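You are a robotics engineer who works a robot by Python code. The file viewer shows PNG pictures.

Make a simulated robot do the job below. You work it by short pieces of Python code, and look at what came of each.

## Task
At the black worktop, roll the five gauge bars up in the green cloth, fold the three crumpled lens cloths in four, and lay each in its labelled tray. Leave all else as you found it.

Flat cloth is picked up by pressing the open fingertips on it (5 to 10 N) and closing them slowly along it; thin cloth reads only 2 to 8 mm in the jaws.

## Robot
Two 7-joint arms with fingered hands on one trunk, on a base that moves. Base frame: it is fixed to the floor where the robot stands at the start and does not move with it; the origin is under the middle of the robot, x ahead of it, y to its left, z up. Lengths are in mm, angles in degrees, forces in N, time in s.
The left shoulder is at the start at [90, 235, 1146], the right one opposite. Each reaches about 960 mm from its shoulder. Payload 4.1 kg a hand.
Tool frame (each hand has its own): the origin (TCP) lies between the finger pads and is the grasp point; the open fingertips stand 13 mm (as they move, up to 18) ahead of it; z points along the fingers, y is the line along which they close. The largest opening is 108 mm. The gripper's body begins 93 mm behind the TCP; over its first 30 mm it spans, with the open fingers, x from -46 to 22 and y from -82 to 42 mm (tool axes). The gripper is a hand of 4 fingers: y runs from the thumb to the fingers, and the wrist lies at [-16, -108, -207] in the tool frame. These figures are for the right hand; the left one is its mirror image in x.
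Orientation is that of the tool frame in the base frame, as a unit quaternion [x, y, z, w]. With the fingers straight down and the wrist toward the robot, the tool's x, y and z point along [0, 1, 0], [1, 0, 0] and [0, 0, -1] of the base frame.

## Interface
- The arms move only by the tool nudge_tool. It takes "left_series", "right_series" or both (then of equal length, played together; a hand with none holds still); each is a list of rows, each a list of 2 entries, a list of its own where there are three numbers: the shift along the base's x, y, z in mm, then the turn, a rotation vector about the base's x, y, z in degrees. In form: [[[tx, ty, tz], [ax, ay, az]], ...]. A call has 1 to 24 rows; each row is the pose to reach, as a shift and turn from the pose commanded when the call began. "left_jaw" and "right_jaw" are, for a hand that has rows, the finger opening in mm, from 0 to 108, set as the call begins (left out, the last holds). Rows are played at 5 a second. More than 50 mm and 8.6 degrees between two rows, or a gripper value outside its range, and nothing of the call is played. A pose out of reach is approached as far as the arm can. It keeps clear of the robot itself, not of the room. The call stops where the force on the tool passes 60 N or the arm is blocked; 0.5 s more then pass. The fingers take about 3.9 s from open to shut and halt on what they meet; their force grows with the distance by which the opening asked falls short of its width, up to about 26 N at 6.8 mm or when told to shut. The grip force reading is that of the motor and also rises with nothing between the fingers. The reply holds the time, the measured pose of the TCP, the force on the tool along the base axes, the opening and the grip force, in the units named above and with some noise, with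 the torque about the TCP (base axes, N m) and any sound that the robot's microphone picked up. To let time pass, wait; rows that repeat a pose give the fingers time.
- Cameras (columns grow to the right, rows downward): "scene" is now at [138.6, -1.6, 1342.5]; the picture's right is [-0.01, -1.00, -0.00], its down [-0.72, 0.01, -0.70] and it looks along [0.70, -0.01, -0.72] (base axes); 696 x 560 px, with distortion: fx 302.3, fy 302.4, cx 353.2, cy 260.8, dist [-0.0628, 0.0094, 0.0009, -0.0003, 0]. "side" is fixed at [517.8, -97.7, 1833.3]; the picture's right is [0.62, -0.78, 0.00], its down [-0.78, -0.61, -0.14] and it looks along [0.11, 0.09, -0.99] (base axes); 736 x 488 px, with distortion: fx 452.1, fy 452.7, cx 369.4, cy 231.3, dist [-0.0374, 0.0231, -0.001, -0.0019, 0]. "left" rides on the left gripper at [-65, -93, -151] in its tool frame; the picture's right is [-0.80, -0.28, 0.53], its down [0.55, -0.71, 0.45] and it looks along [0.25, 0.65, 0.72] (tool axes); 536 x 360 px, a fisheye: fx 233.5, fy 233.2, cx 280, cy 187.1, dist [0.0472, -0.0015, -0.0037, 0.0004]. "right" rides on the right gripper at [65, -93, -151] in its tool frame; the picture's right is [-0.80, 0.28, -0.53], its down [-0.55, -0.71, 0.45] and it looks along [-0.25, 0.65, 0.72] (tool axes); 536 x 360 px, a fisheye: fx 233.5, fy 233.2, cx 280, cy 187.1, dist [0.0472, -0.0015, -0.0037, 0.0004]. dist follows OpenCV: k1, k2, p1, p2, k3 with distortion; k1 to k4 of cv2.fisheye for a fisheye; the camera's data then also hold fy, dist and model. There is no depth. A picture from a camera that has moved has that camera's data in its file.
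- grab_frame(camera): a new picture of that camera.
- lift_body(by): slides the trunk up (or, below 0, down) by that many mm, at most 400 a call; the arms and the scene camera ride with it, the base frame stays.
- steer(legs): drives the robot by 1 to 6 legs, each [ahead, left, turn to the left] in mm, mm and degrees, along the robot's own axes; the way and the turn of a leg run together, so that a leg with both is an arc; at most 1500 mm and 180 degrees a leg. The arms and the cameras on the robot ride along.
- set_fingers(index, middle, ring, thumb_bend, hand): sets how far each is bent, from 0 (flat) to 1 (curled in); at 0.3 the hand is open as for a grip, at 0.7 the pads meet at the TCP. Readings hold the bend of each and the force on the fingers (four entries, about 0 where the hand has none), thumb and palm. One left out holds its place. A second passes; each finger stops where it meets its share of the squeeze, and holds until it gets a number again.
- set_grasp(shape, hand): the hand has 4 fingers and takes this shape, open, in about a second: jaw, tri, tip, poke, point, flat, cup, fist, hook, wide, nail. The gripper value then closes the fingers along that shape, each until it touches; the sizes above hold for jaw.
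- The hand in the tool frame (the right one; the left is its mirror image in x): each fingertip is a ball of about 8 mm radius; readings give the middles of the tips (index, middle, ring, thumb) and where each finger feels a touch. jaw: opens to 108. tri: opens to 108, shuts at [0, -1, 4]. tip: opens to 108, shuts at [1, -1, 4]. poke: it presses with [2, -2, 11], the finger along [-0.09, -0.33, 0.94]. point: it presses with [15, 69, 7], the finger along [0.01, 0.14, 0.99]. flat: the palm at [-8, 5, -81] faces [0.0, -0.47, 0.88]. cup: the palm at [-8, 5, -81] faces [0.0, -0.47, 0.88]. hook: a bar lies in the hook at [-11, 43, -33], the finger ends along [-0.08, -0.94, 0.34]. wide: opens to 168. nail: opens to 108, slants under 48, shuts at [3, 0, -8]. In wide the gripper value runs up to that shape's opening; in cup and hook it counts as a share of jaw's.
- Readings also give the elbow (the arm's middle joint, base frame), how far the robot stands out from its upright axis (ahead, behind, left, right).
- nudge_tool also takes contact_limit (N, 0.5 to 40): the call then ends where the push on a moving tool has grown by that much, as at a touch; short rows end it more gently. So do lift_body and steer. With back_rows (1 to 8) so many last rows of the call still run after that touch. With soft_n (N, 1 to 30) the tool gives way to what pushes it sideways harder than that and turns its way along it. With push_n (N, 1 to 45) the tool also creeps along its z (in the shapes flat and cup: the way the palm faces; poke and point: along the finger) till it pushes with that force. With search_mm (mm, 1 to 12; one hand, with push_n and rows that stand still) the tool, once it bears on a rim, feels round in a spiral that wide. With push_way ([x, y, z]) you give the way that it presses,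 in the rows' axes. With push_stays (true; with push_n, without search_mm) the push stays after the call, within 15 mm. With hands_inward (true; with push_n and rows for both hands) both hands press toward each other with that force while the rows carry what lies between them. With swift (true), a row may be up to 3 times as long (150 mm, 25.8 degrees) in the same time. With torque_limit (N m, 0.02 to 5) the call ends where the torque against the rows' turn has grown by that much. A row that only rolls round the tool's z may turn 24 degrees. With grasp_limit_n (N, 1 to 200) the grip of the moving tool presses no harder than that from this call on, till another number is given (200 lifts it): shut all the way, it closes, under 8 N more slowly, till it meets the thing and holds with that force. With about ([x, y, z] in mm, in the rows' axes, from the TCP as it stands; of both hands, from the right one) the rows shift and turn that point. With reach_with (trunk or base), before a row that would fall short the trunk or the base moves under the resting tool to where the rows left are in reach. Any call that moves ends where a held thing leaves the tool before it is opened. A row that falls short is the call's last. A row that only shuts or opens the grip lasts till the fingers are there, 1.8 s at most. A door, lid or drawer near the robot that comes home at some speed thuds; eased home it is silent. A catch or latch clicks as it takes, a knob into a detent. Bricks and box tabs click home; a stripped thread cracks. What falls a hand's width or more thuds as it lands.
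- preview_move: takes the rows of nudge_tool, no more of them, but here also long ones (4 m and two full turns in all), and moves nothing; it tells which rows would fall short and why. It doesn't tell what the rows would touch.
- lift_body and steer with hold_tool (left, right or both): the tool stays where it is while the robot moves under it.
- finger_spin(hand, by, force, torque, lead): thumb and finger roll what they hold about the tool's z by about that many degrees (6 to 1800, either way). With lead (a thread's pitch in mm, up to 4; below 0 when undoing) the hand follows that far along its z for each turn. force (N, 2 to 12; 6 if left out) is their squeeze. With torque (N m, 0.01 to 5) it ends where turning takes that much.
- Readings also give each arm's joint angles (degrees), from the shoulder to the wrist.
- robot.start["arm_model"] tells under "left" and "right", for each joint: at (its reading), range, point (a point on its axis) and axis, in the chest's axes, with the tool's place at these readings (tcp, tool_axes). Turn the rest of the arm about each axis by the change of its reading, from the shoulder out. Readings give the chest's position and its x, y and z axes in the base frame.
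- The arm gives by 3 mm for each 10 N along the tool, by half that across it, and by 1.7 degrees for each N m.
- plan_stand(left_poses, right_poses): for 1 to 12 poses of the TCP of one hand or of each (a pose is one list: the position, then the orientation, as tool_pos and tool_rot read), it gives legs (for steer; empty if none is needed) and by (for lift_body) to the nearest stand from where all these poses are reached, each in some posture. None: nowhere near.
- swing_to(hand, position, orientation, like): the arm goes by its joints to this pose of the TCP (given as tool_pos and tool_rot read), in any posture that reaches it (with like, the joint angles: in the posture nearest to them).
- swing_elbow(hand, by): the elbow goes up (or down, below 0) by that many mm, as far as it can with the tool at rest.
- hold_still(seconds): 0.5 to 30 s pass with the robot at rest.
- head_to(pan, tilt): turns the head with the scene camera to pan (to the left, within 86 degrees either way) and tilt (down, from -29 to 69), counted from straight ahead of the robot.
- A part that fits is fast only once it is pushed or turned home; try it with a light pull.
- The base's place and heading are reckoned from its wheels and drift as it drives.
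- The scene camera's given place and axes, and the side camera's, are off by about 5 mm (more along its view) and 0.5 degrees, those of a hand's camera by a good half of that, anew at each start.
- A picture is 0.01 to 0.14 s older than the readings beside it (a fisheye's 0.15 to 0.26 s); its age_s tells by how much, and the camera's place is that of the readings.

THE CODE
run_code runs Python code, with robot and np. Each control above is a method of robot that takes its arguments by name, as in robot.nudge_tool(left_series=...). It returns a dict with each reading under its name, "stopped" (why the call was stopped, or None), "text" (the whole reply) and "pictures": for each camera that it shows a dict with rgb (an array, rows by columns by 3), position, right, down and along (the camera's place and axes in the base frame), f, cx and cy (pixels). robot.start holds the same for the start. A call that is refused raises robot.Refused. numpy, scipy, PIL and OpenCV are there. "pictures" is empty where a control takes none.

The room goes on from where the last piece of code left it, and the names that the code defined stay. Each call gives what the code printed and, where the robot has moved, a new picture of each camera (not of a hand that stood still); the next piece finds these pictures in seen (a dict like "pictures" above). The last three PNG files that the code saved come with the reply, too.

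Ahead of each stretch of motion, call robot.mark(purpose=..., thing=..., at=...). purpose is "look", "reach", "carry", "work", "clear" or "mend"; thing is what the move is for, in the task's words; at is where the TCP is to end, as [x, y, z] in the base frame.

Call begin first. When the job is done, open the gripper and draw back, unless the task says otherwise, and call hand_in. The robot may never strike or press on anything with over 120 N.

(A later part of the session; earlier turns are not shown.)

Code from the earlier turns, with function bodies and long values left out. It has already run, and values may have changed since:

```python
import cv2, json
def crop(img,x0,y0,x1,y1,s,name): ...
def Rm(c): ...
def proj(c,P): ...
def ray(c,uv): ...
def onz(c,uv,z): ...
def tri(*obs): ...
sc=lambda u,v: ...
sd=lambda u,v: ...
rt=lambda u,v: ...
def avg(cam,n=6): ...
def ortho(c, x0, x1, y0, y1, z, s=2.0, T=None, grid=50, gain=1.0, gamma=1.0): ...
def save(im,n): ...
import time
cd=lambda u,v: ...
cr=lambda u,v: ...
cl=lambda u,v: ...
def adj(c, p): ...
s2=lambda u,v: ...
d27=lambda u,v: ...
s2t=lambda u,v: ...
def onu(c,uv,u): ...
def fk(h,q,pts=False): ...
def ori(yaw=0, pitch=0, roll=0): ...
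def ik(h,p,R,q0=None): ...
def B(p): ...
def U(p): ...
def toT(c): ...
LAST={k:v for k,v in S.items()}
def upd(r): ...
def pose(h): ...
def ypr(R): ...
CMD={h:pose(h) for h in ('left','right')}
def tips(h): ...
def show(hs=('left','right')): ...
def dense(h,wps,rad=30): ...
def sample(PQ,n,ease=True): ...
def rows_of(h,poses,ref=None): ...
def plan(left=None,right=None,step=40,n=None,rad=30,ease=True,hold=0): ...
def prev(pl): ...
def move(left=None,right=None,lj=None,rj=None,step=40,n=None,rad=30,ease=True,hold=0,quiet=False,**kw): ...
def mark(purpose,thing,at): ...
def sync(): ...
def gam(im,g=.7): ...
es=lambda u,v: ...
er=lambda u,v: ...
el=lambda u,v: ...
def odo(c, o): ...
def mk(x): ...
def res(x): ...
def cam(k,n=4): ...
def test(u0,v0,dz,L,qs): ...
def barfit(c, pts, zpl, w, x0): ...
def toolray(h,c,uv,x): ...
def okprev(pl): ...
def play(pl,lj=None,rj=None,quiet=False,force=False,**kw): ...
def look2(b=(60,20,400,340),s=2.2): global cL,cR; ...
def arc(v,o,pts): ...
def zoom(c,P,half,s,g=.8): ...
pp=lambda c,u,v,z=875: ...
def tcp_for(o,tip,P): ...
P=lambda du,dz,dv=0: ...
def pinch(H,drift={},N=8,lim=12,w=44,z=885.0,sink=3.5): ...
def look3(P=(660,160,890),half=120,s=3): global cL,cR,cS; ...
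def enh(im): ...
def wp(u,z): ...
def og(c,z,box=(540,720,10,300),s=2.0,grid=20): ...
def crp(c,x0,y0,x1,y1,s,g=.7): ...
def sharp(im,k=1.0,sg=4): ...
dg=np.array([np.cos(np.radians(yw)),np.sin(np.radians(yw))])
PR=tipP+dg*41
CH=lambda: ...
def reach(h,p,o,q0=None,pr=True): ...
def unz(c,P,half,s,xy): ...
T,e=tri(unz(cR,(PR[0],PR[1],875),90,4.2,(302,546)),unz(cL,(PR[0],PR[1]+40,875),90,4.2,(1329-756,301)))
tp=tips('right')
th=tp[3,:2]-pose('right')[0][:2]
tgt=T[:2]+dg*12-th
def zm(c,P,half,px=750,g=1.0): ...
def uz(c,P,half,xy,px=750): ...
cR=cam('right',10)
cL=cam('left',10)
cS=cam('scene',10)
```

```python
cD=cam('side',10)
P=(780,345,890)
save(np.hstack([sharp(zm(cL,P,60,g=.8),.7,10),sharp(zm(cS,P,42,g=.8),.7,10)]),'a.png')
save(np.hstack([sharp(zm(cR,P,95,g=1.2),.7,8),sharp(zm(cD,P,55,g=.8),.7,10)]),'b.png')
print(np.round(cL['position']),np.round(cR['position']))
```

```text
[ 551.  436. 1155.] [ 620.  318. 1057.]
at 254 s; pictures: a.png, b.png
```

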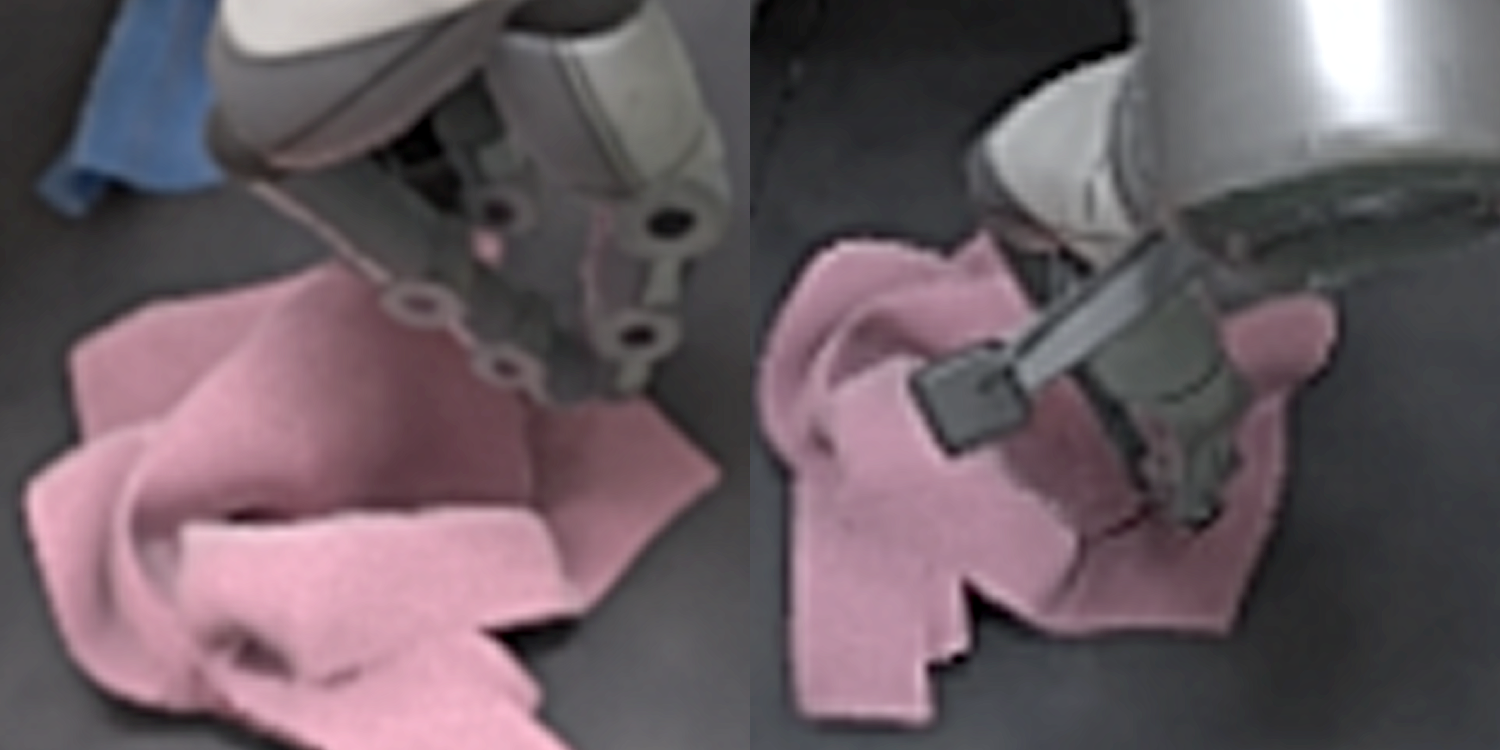

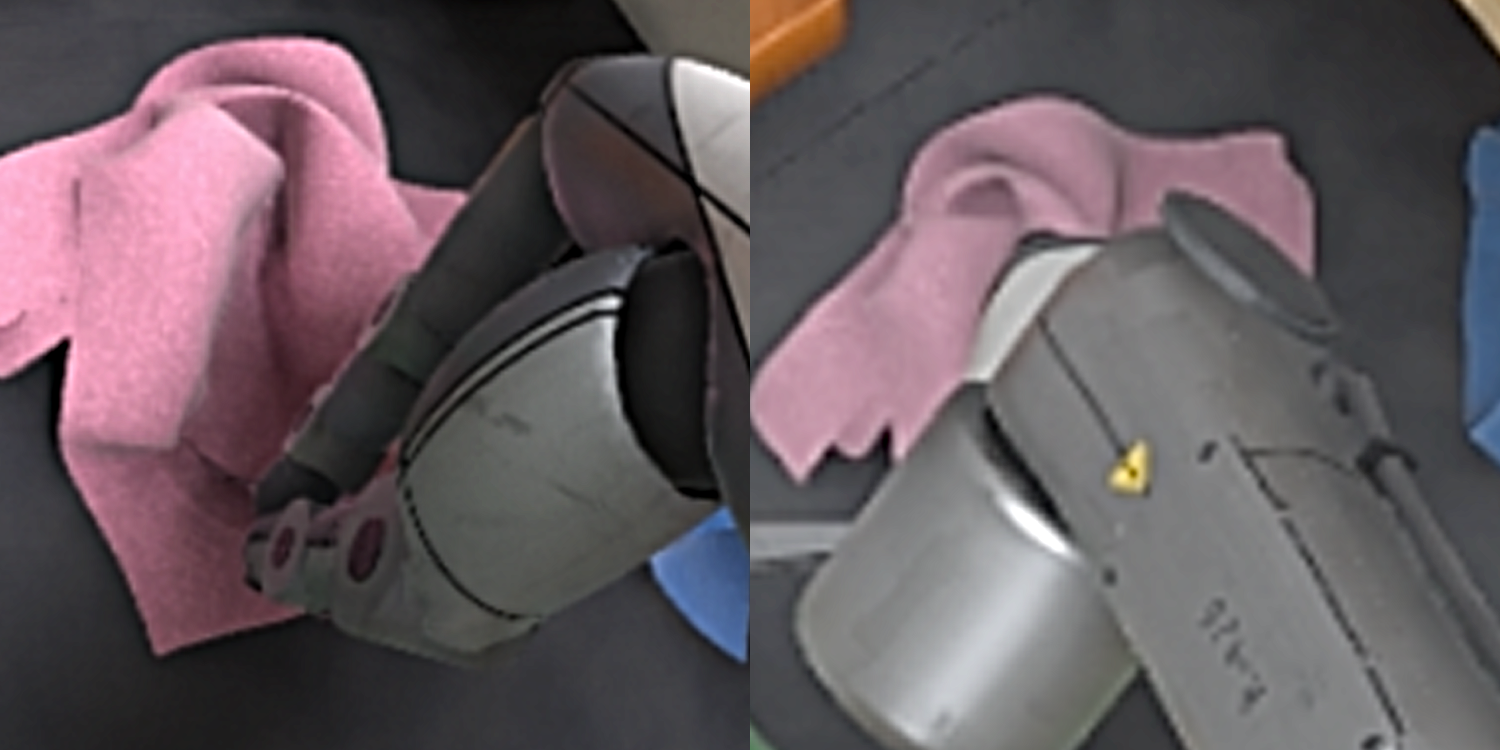

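```python
def T3(*o):
    P,e=tri(*o); print(P.round(1),e.round(1)); return P
a=T3(uz(cR,P,95,(180,445)),uz(cL,P,60,(540,512)),uz(cS,P,42,(330,535)))
b=T3(uz(cR,P,95,(210,102)),uz(cL,P,60,(185,527)),uz(cS,P,42,(160,355)))
c_=T3(uz(cR,P,95,(62,440)),uz(cL,P,60,(582,610)),uz(cS,P,42,(290,628)))
d=T3(uz(cR,P,95,(68,340)),uz(cL,P,60,(480,630)),uz(cS,P,42,(215,578)))
```

```text
[721.4 347.6 889.3] [1.5 1.6 2.3]
[755.5 404.6 920.1] [10.9  4.6 11.8]
[700.6 357.4 879.9] [0.5 0.2 0.6]
[709.2 376.6 888.4] [2.1 0.8 1.6]
at 254 s; pictures: none, as the robot has not moved
```

```python
mark('mend','pink lens cloth',(731,363,885))
r=move(right=[((733,345,925),(22,0,0)),((731,363,915),(6,0,0))],rj=50,n=9,rad=10,quiet=True)
r=move(right=[((731,363,886),(6,0,0))],n=4)
cR=cam('right',8); cL=cam('left',8)
save(np.hstack([zm(cR,(731,363,885),80,g=1.1),zm(cL,(731,363,890),50,g=.9)]),'a.png')
```

```text
right joints allow a turn about the tool's z of: [30.0, -40.0]
right p [730.8 362.7 885.7] ypr [5.9 0.  0. ] F [-0.1  2.1  0.4] w 51.2 g 0.1 ff [0.1, 0.0, 0.0, 0.1, 0.0, 0.1] q [ 104    4 -109   70 -110   53  -82] elb [ 579.   75. 1301.]
at 257 s; pictures: scene, right, side, a.png
```

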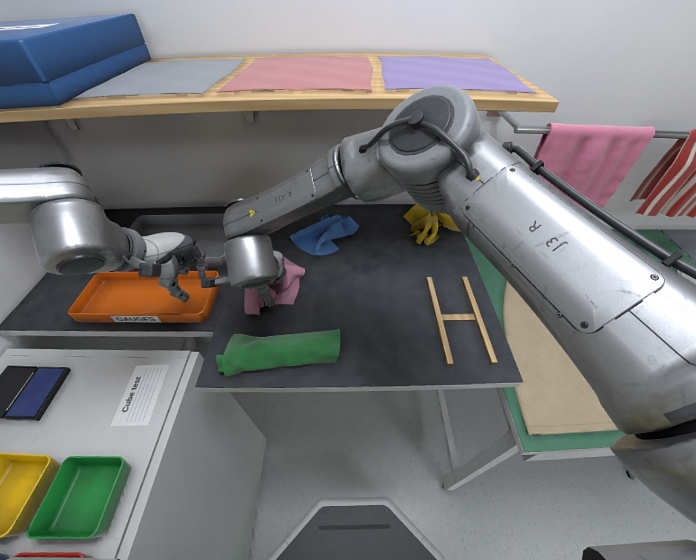

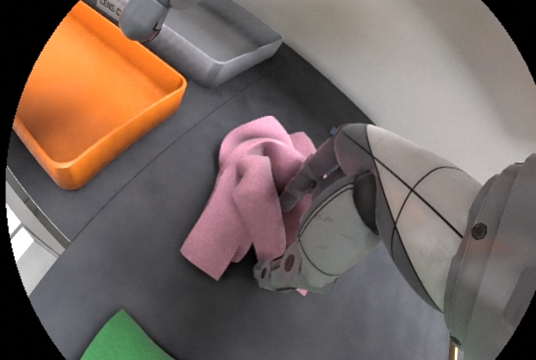

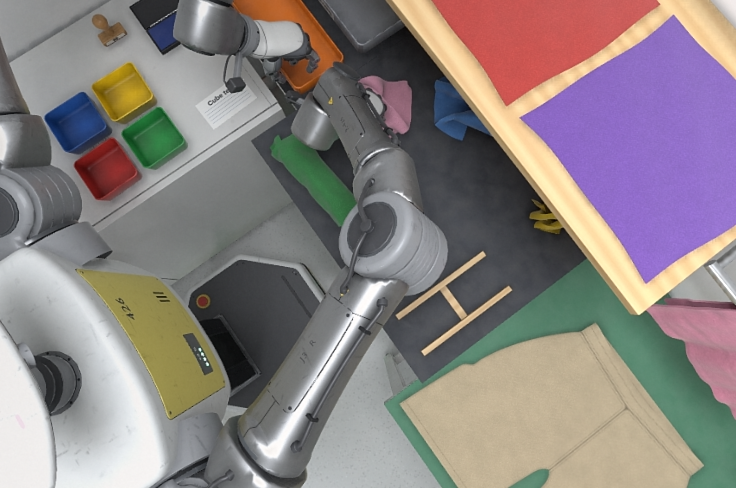

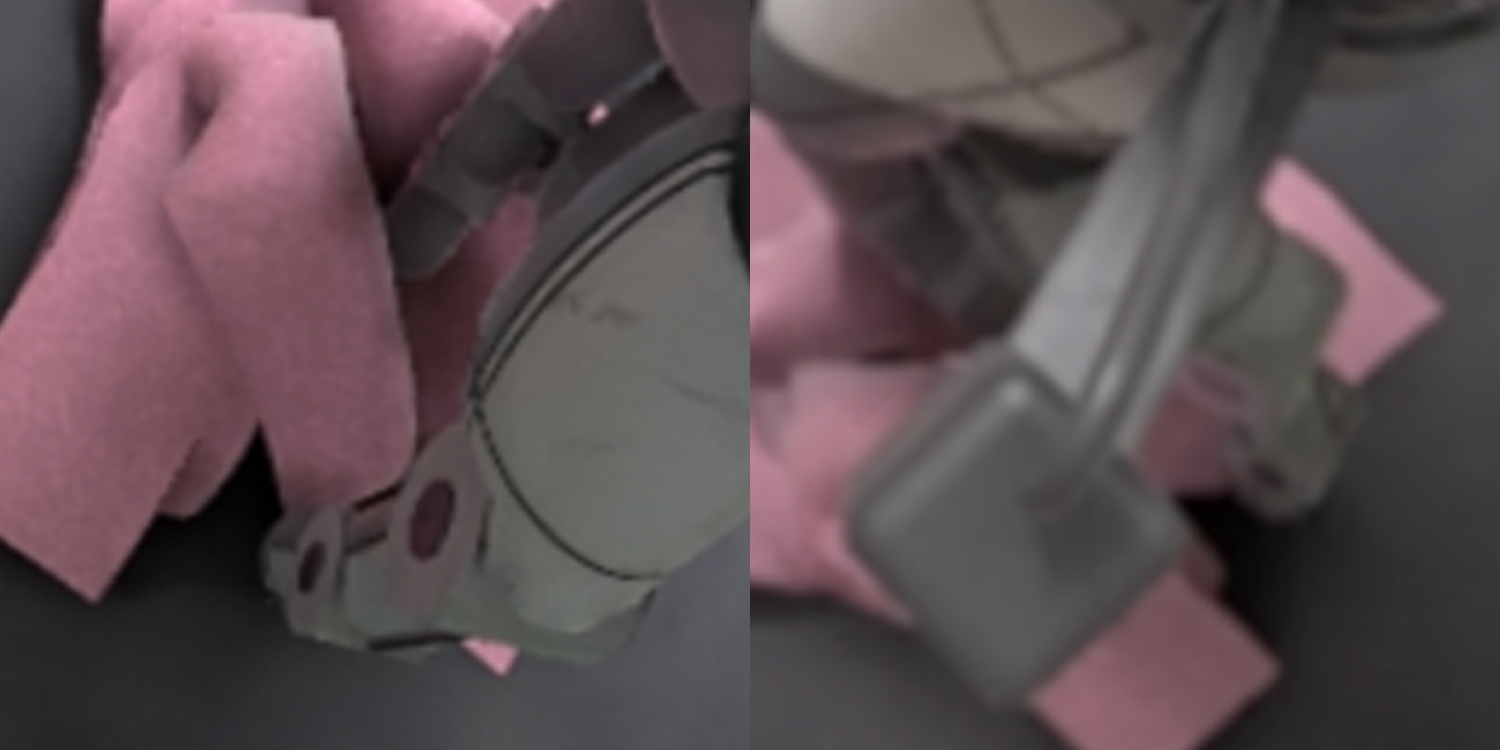

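```python
p,R=CMD['right']
r=play({'right':[(p+np.array([0,0,-1.5*min(1,(i+1)/6)]),R) for i in range(11)]},rj=0,grasp_limit_n=12)
print(np.array(LAST['right_fingertips'])[[0,3]])
cR=cam('right',6); im1=zm(cR,pose('right')[0],80,g=1.1)
mark('work','pink lens cloth',(700,150,1140))
r=move(right=[((730,358,905),(6,0,0)),((725,325,940),(8,0,0))],n=6,rad=10)
print(np.array(LAST['right_fingertips'])[[0,3]])
cR=cam('right',6); cL=cam('left',6)
save(np.hstack([im1,zm(cR,pose('right')[0],80,g=1.1)]),'a.png')
```

```text
right joints allow a turn about the tool's z of: [30.0, -40.0]
right p [731.2 362.9 885. ] ypr [6.1 0.  0. ] F [0.2 1.2 1.4] w 0.0 g 12.3 ff [0.1, 0.1, 0.1, 0.0, 0.0, 0.0] q [ 104    4 -109   70 -110   53  -82] elb [ 579.   75. 1300.]
[[ 1.7  4.4  4.2]
 [ 1.4 -9.9  3.8]]
right joints allow a turn about the tool's z of: [60.0, -40.0]
right p [725.2 325.2 940.1] ypr [ 7.8 -0.4  0.3] F [ 0.4  2.2 -2.6] w 0.0 g 12.2 ff [0.0, 0.0, 0.0, 0.0, 0.0, 0.0] q [ 109   12 -108   82 -110   54  -82] elb [ 583.   32. 1355.]
[[ 1.7  4.4  4.2]
 [ 1.4 -9.9  3.8]]
at 264 s; pictures: scene, right, side, a.png
```

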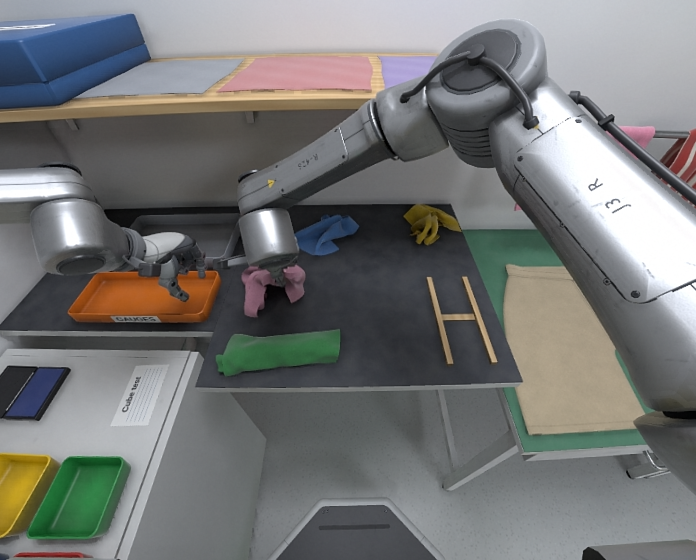

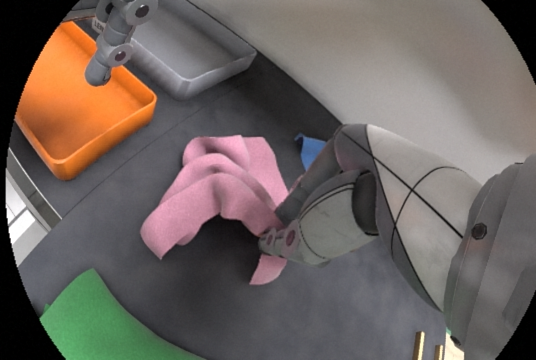

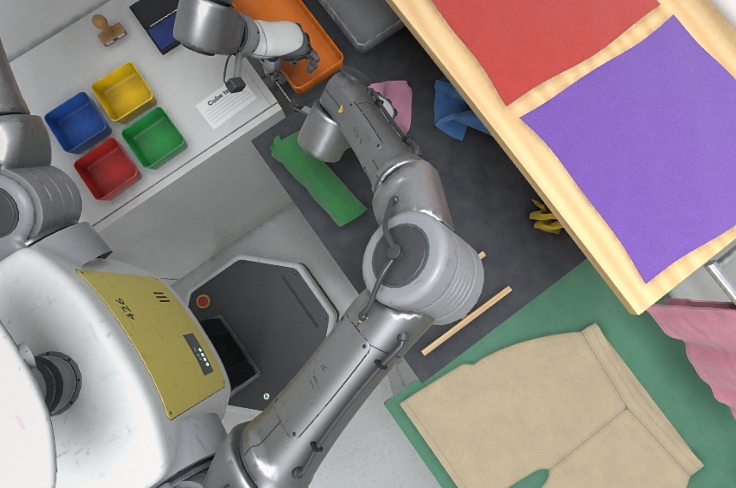

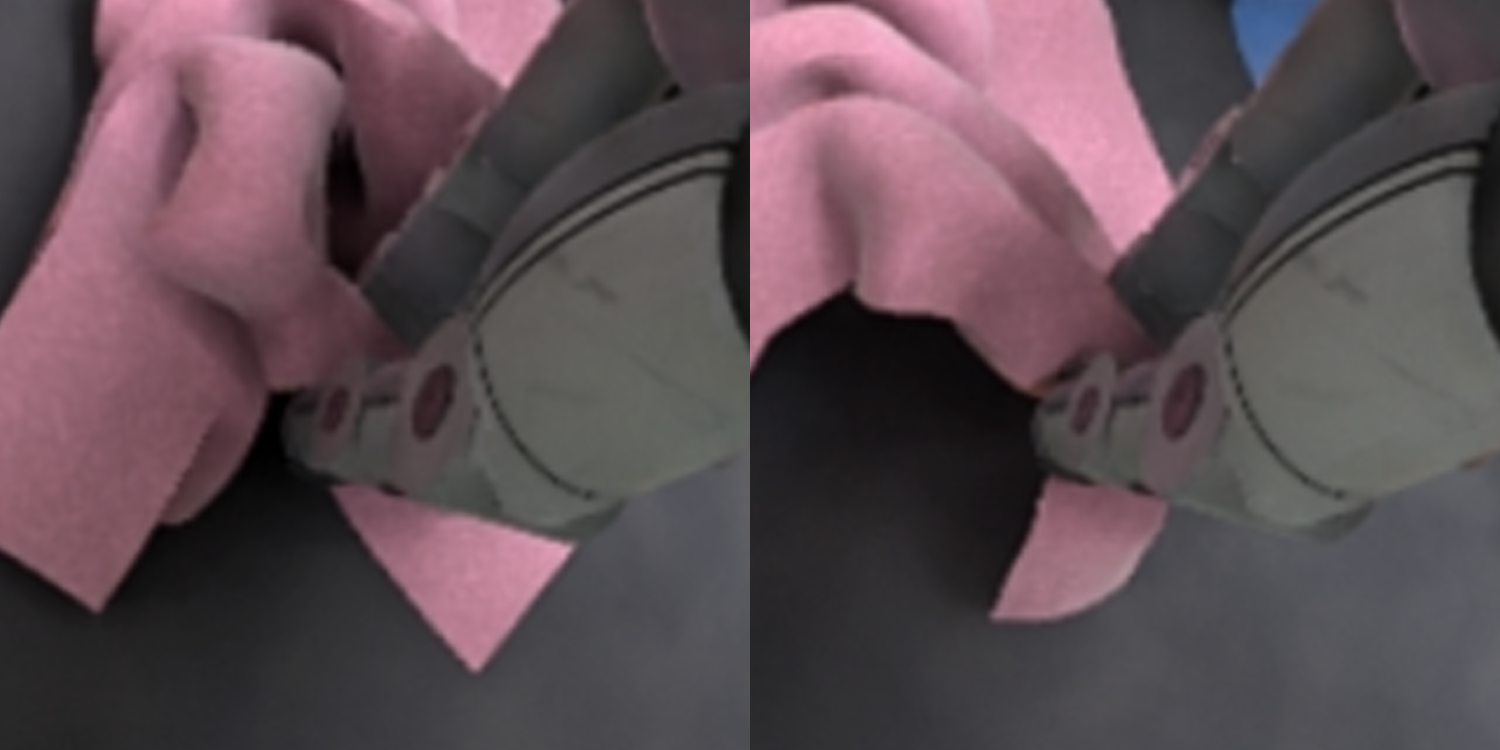

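```python
pl=plan(right=[((715,230,1030),(8,0,0)),((700,130,1165),(8,-8,8))],
        left=[((665,440,1030),(-6,0,-25)),((685,330,1030),(0,0,-62))],n=16,rad=40)
r=play(pl,lj=50)
cR=cam('right',6); cL=cam('left',6); cS=cam('scene',6); cD=cam('side',6)
P=(700,140,1040)
save(np.hstack([zm(cL,P,130,g=.9),zm(cS,P,95,g=.8)]),'a.png')
save(np.hstack([zm(cR,P,120,g=1.0),zm(cD,P,75,g=.8)]),'b.png')
```

```text
left joints allow a turn about the tool's z of: [10.0, 0.0]|right joints allow a turn about the tool's z of: [360.0, -30.0]
left p [ 684.6  329.5 1030. ] ypr [  0.3   0.2 -62.3] F [-2.   4.6  0.6] w 50.1 g 0.1 ff [0.0, 0.0, 0.0, 0.0, 0.0, 0.0] q [  37   78  -59  114  -58    5 -157] elb [ 352.  759. 1182.]
right p [ 700.1  129.9 1165.1] ypr [ 8.1 -7.8  7.8] F [ 1.   1.7 -0.9] w 0.0 g 12.3 ff [0.0, 0.0, 0.0, 0.0, 0.0, 0.0] q [ 126   56 -108  116 -106   49  -89] elb [ 479. -216. 1505.]
at 270 s; pictures: scene, right, left, side, a.png, b.png
```

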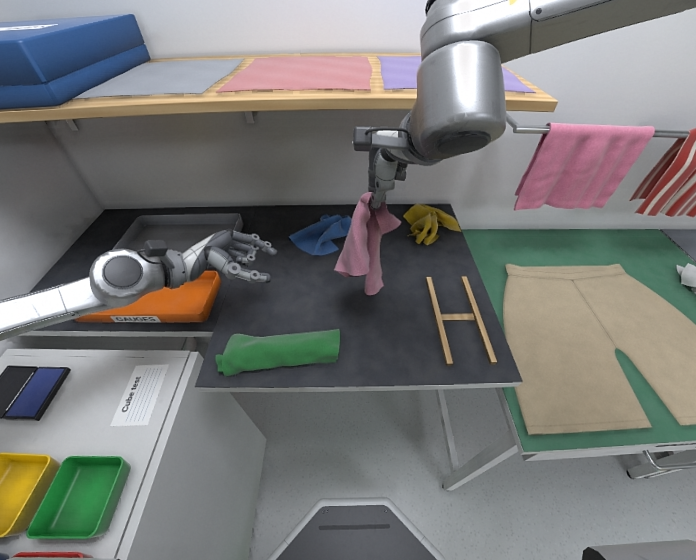

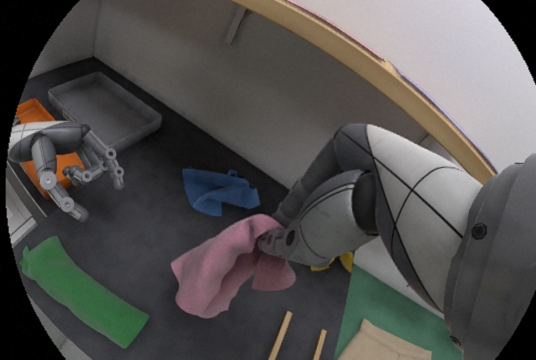

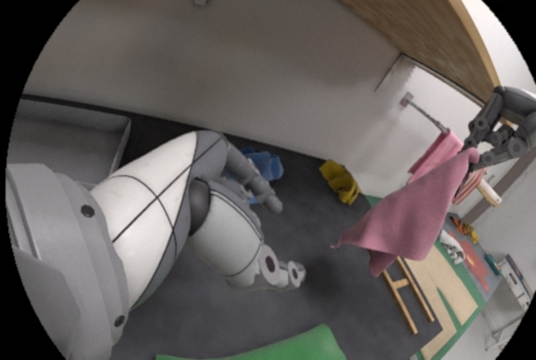

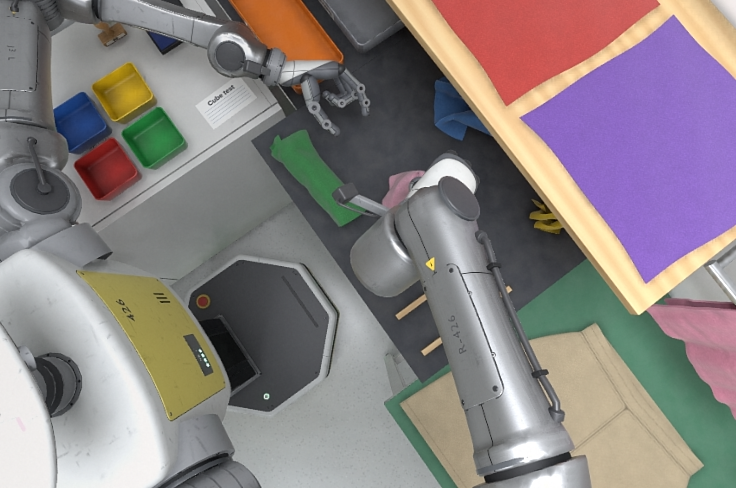

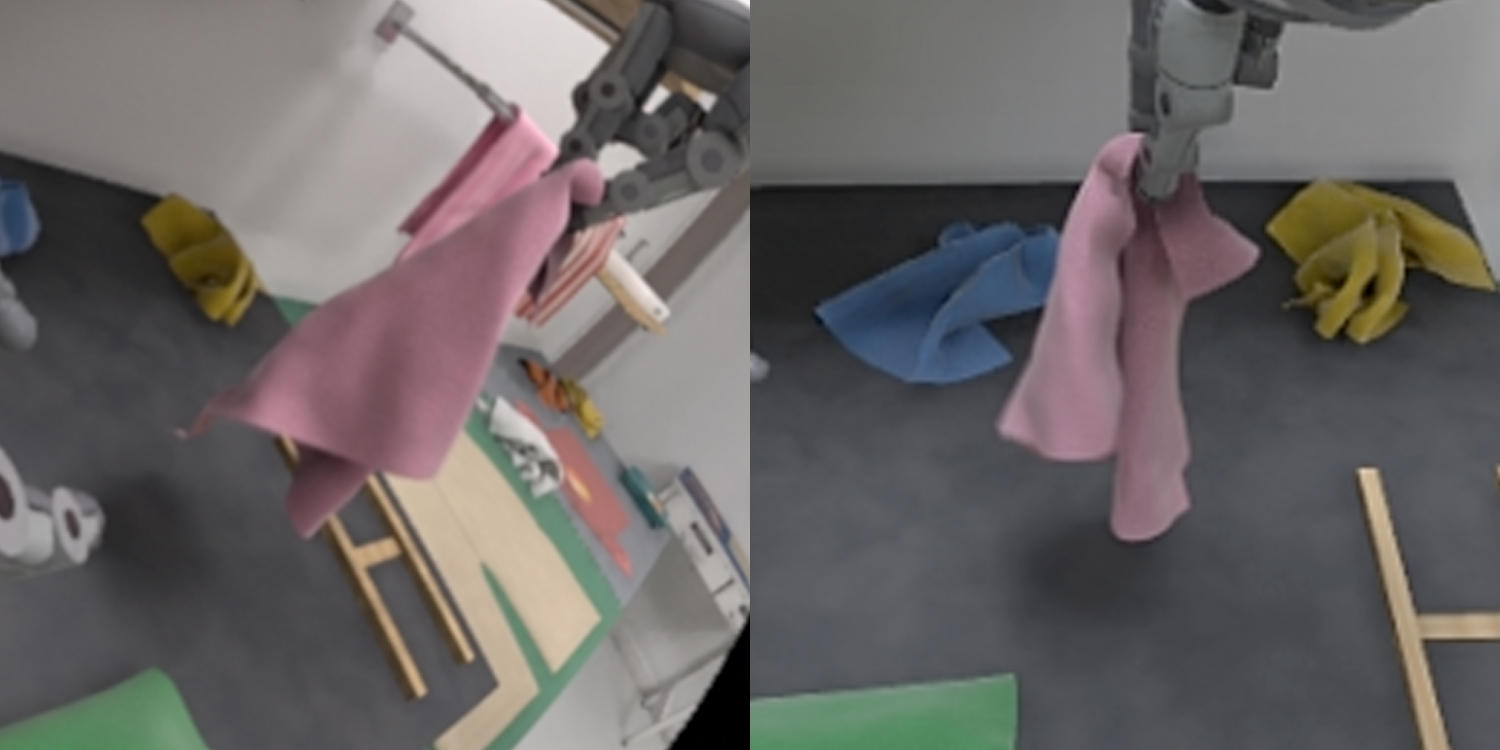

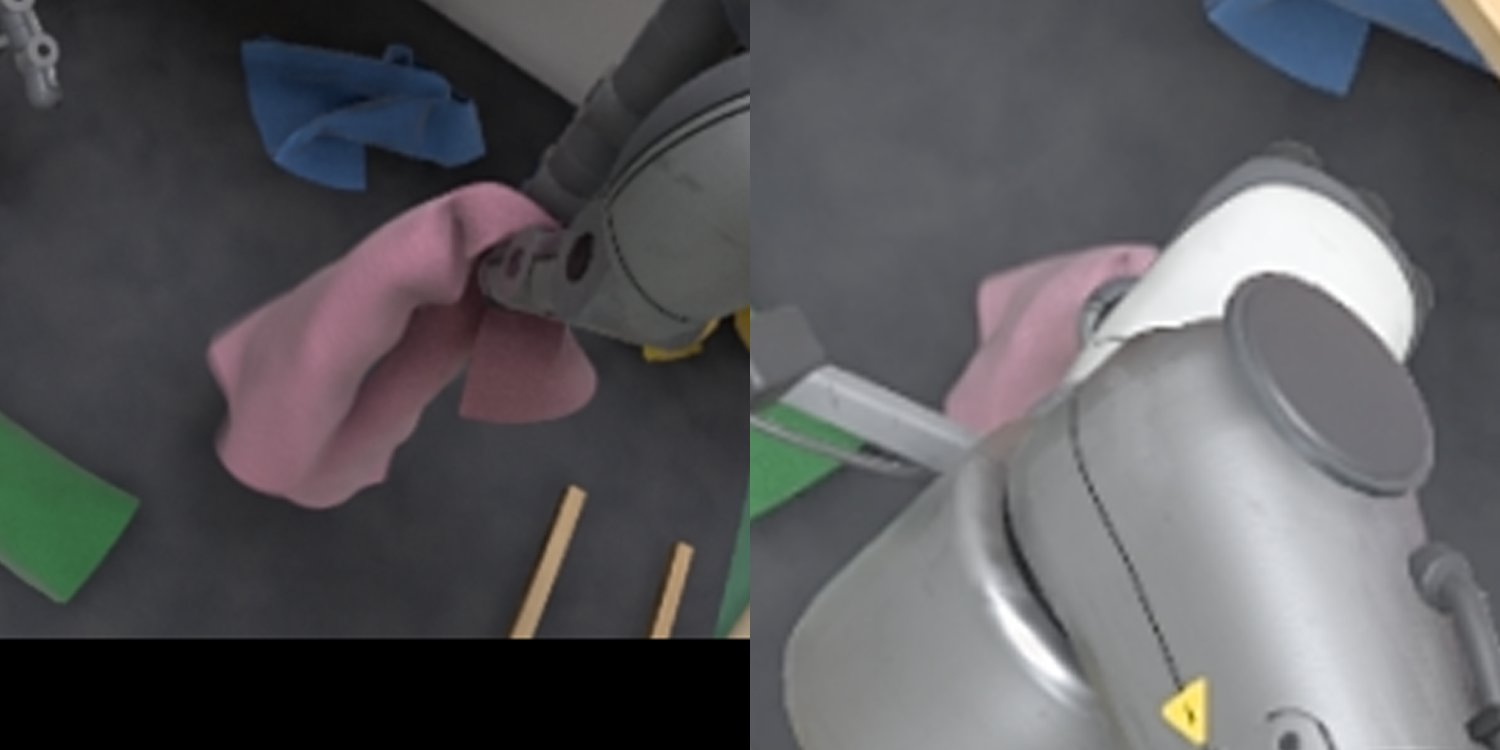

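```python
cR=cam('right',10); cL=cam('left',10); cS=cam('scene',10); cD=cam('side',10)
c2=T3(uz(cL,P,130,(437,478)),uz(cS,P,95,(365,455)))
print(proj(cR,c2), uz(cR,P,120,(270,492))[1])
c4=T3(uz(cL,P,130,(180,432)),uz(cS,P,95,(250,432)))
c4b=T3(uz(cL,P,130,(212,405)),uz(cS,P,95,(250,432)))
c3=T3(uz(cL,P,130,(305,537)),uz(cS,P,95,(372,540)))
def over(c,P,half,pts,px=750,g=.9):
    im=sharp(zm(c,P,half,px,g),.6,7).copy(); s=px/(2*half); u,v=proj(c,np.array(P,float))
    for i,q in enumerate(pts):
        a,b=proj(c,np.array(q,float)); x,y=int((a-u+half)*s),int((b-v+half)*s)
        cv2.circle(im,(x,y),4,(0,255,255),1); cv2.putText(im,str(i),(x+6,y-4),0,.5,(0,255,255),1)
    return im
Q=(690,165,1020)
save(np.hstack([over(cL,Q,70,[c2,c4,c3]),over(cS,Q,45,[c2,c4,c3])]),'a.png')
save(np.hstack([over(cR,Q,60,[c2,c4,c3]),over(cD,Q,40,[c2,c4,c3])]),'b.png')
```

```text
[ 642.4  147.6 1042.7] [1.8 1.8]
[194.6 310.6] (np.float64(190.90791930498335), np.float64(312.6592660322642))
[720.3 205.3 973.2] [4.2 4.2]
[714.9 203.6 989.9] [3.4 3.4]
[657.8 141.5 962.5] [1. 1.]
at 271 s; pictures: a.png, b.png
```

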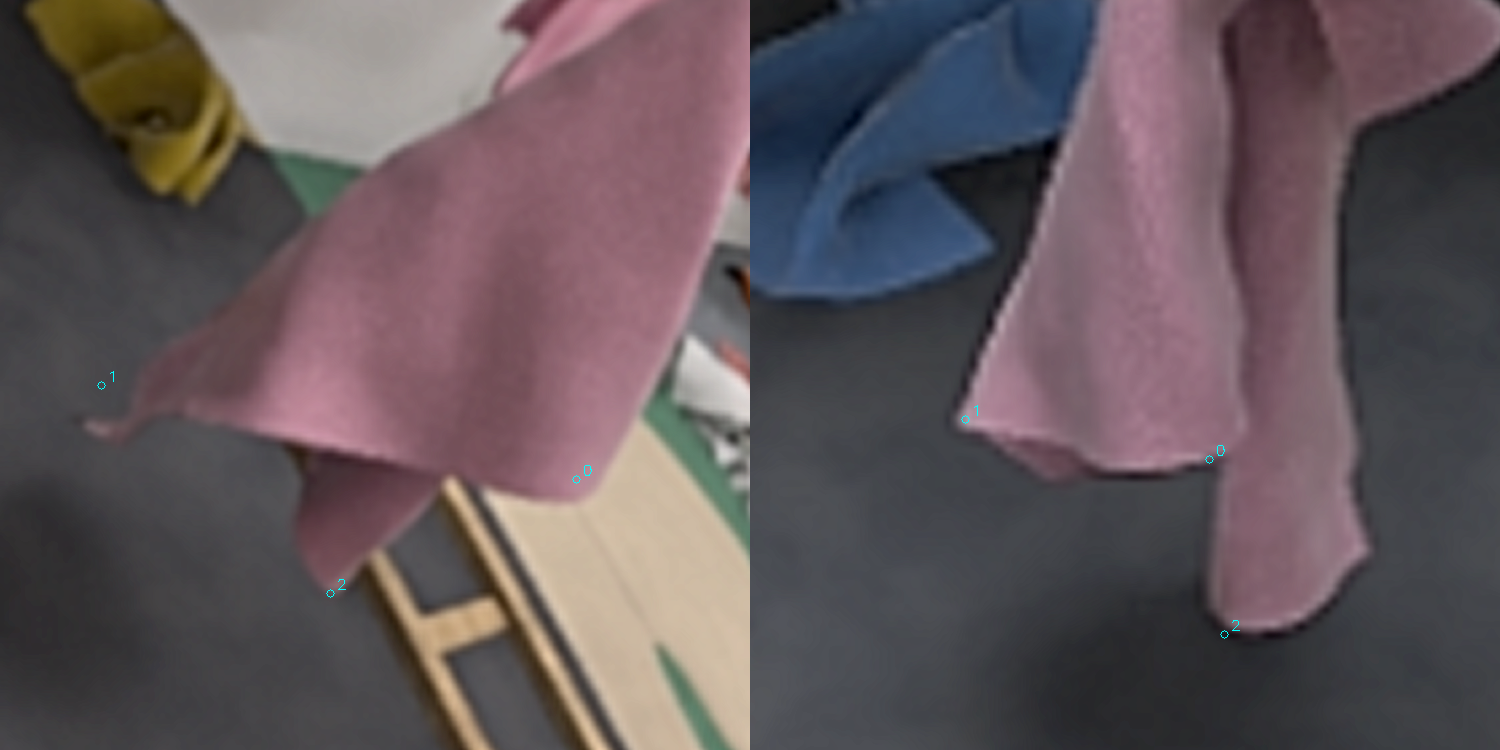

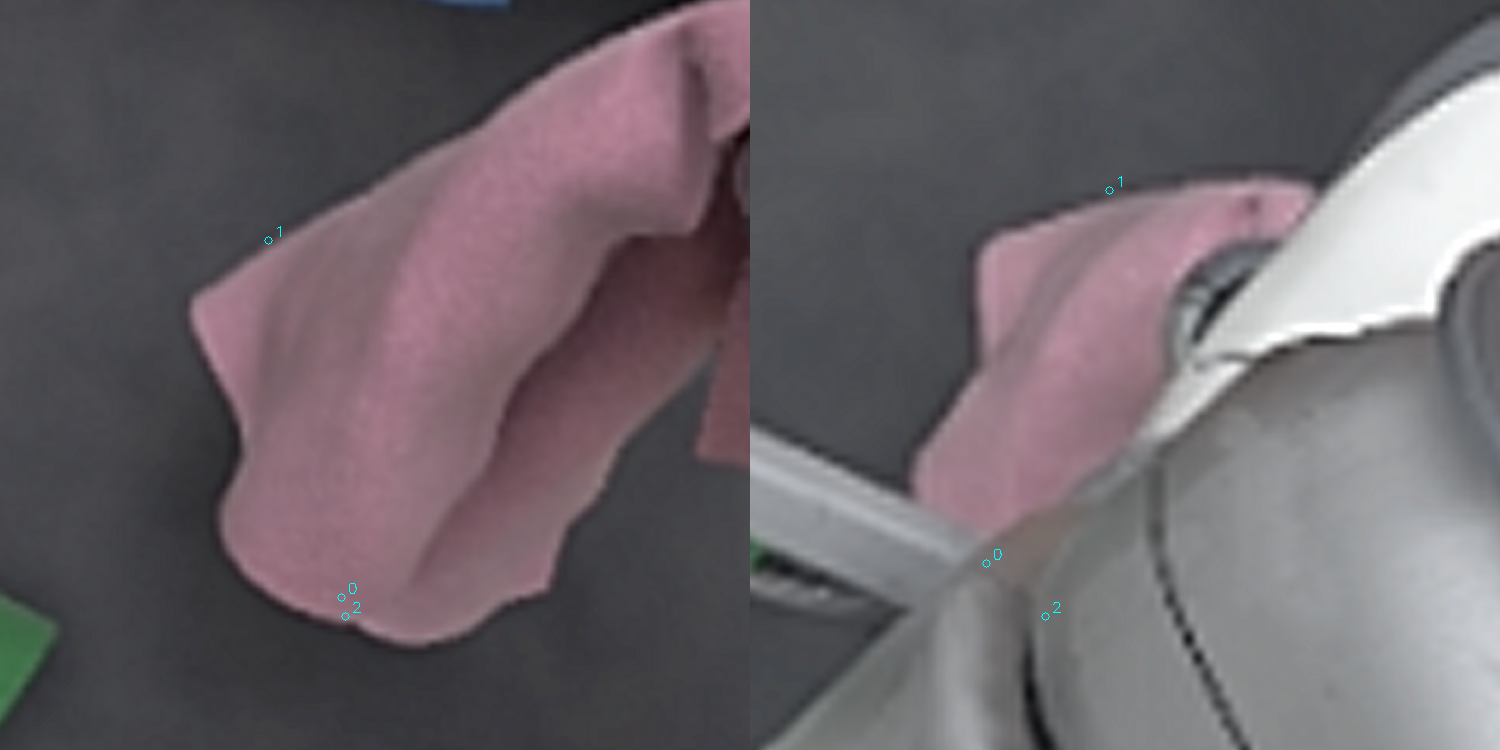

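```python
def epi(c1,uv1,c2,P,half,im,px=750,d=(100,900),col=(0,255,255)):
    o,v=ray(c1,uv1); s=px/(2*half); u0,v0=proj(c2,np.array(P,float))
    q=proj(c2,o+np.outer(np.linspace(*d,200),v)); q=((q-[u0-half,v0-half])*s).astype(np.int32)
    ov=im.copy(); cv2.polylines(ov,[q.reshape(-1,1,2)],False,col,1); im[:]=cv2.addWeighted(ov,.5,im,.5,0)
imL=over(cL,Q,70,[]); imR=over(cR,Q,60,[]); imD=over(cD,Q,40,[])
for xy,col in (((495,438),(0,255,255)),((210,420),(255,255,0)),((297,478),(0,255,0)),((618,552),(255,255,255))):
    _,uv=uz(cS,Q,45,xy)
    epi(cS,uv,cL,Q,70,imL,d=(450,750),col=col); epi(cS,uv,cR,Q,60,imR,d=(450,750),col=col); epi(cS,uv,cD,Q,40,imD,d=(450,750),col=col)
save(np.hstack([imL,imR]),'a.png')
T3(uz(cS,Q,45,(210,420)),uz(cR,Q,60,(192,308)),uz(cD,Q,40,(230,250)))
T3(uz(cS,Q,45,(297,478)),uz(cL,Q,70,(87,427)))
T3(uz(cS,Q,45,(618,552)),uz(cR,Q,60,(548,590)))
```

```text
[ 682.3  203.5 1013.1] [0.5 1.  0.7]
[725.2 185.1 945.2] [0.4 0.4]
[693.3 102.8 950.4] [0.1 0.1]
at 271 s; pictures: a.png
```

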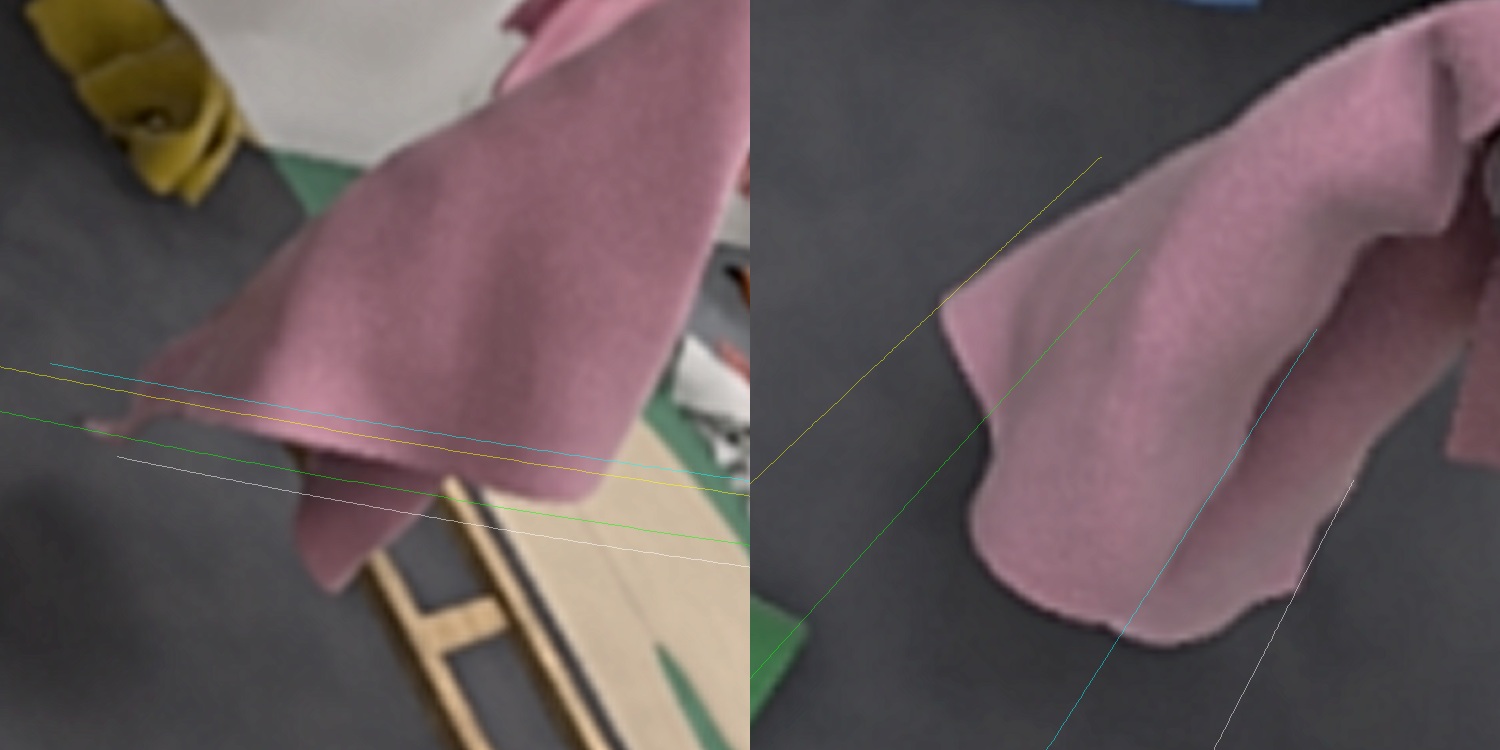

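```python
pl=plan(right=[((682,130,1205),(8,-8,8))],left=[((700,235,1003),(0,0,-84))],n=9,rad=0,hold=2)
if okprev(pl):
    mark('reach','pink lens cloth',(703,183,1000))
    r=play(pl)
    time.sleep(2)
    cR=cam('right',8); cL=cam('left',8); cS=cam('scene',8); cD=cam('side',8)
    Q=(703,185,1000)
    save(np.hstack([over(cL,Q,80,[]),over(cS,Q,40,[])]),'a.png')
    save(np.hstack([over(cR,Q,60,[]),over(cD,Q,40,[])]),'b.png')
```

```text
left joints allow a turn about the tool's z of: [10.0, -360.0]|right joints allow a turn about the tool's z of: [360.0, -40.0]
left p [ 700.3  234.9 1003.3] ypr [  0.2   0.2 -84.2] F [-3.4  4.5 -0.8] w 50.1 g 0.2 ff [0.0, 0.1, 0.0, 0.0, 0.0, 0.0] q [  17   42  -34  103  -68   16 -161] elb [330. 646. 964.]
right p [ 682.3  130.1 1204.9] ypr [ 8.1 -7.8  7.8] F [-0.1  1.6 -0.7] w 0.0 g 11.6 ff [0.0, 0.1, 0.0, 0.1, 0.1, 0.0] q [ 130   59 -106  116  -99   51  -93] elb [ 458. -225. 1522.]
at 274 s; pictures: scene, right, left, side, a.png, b.png
```

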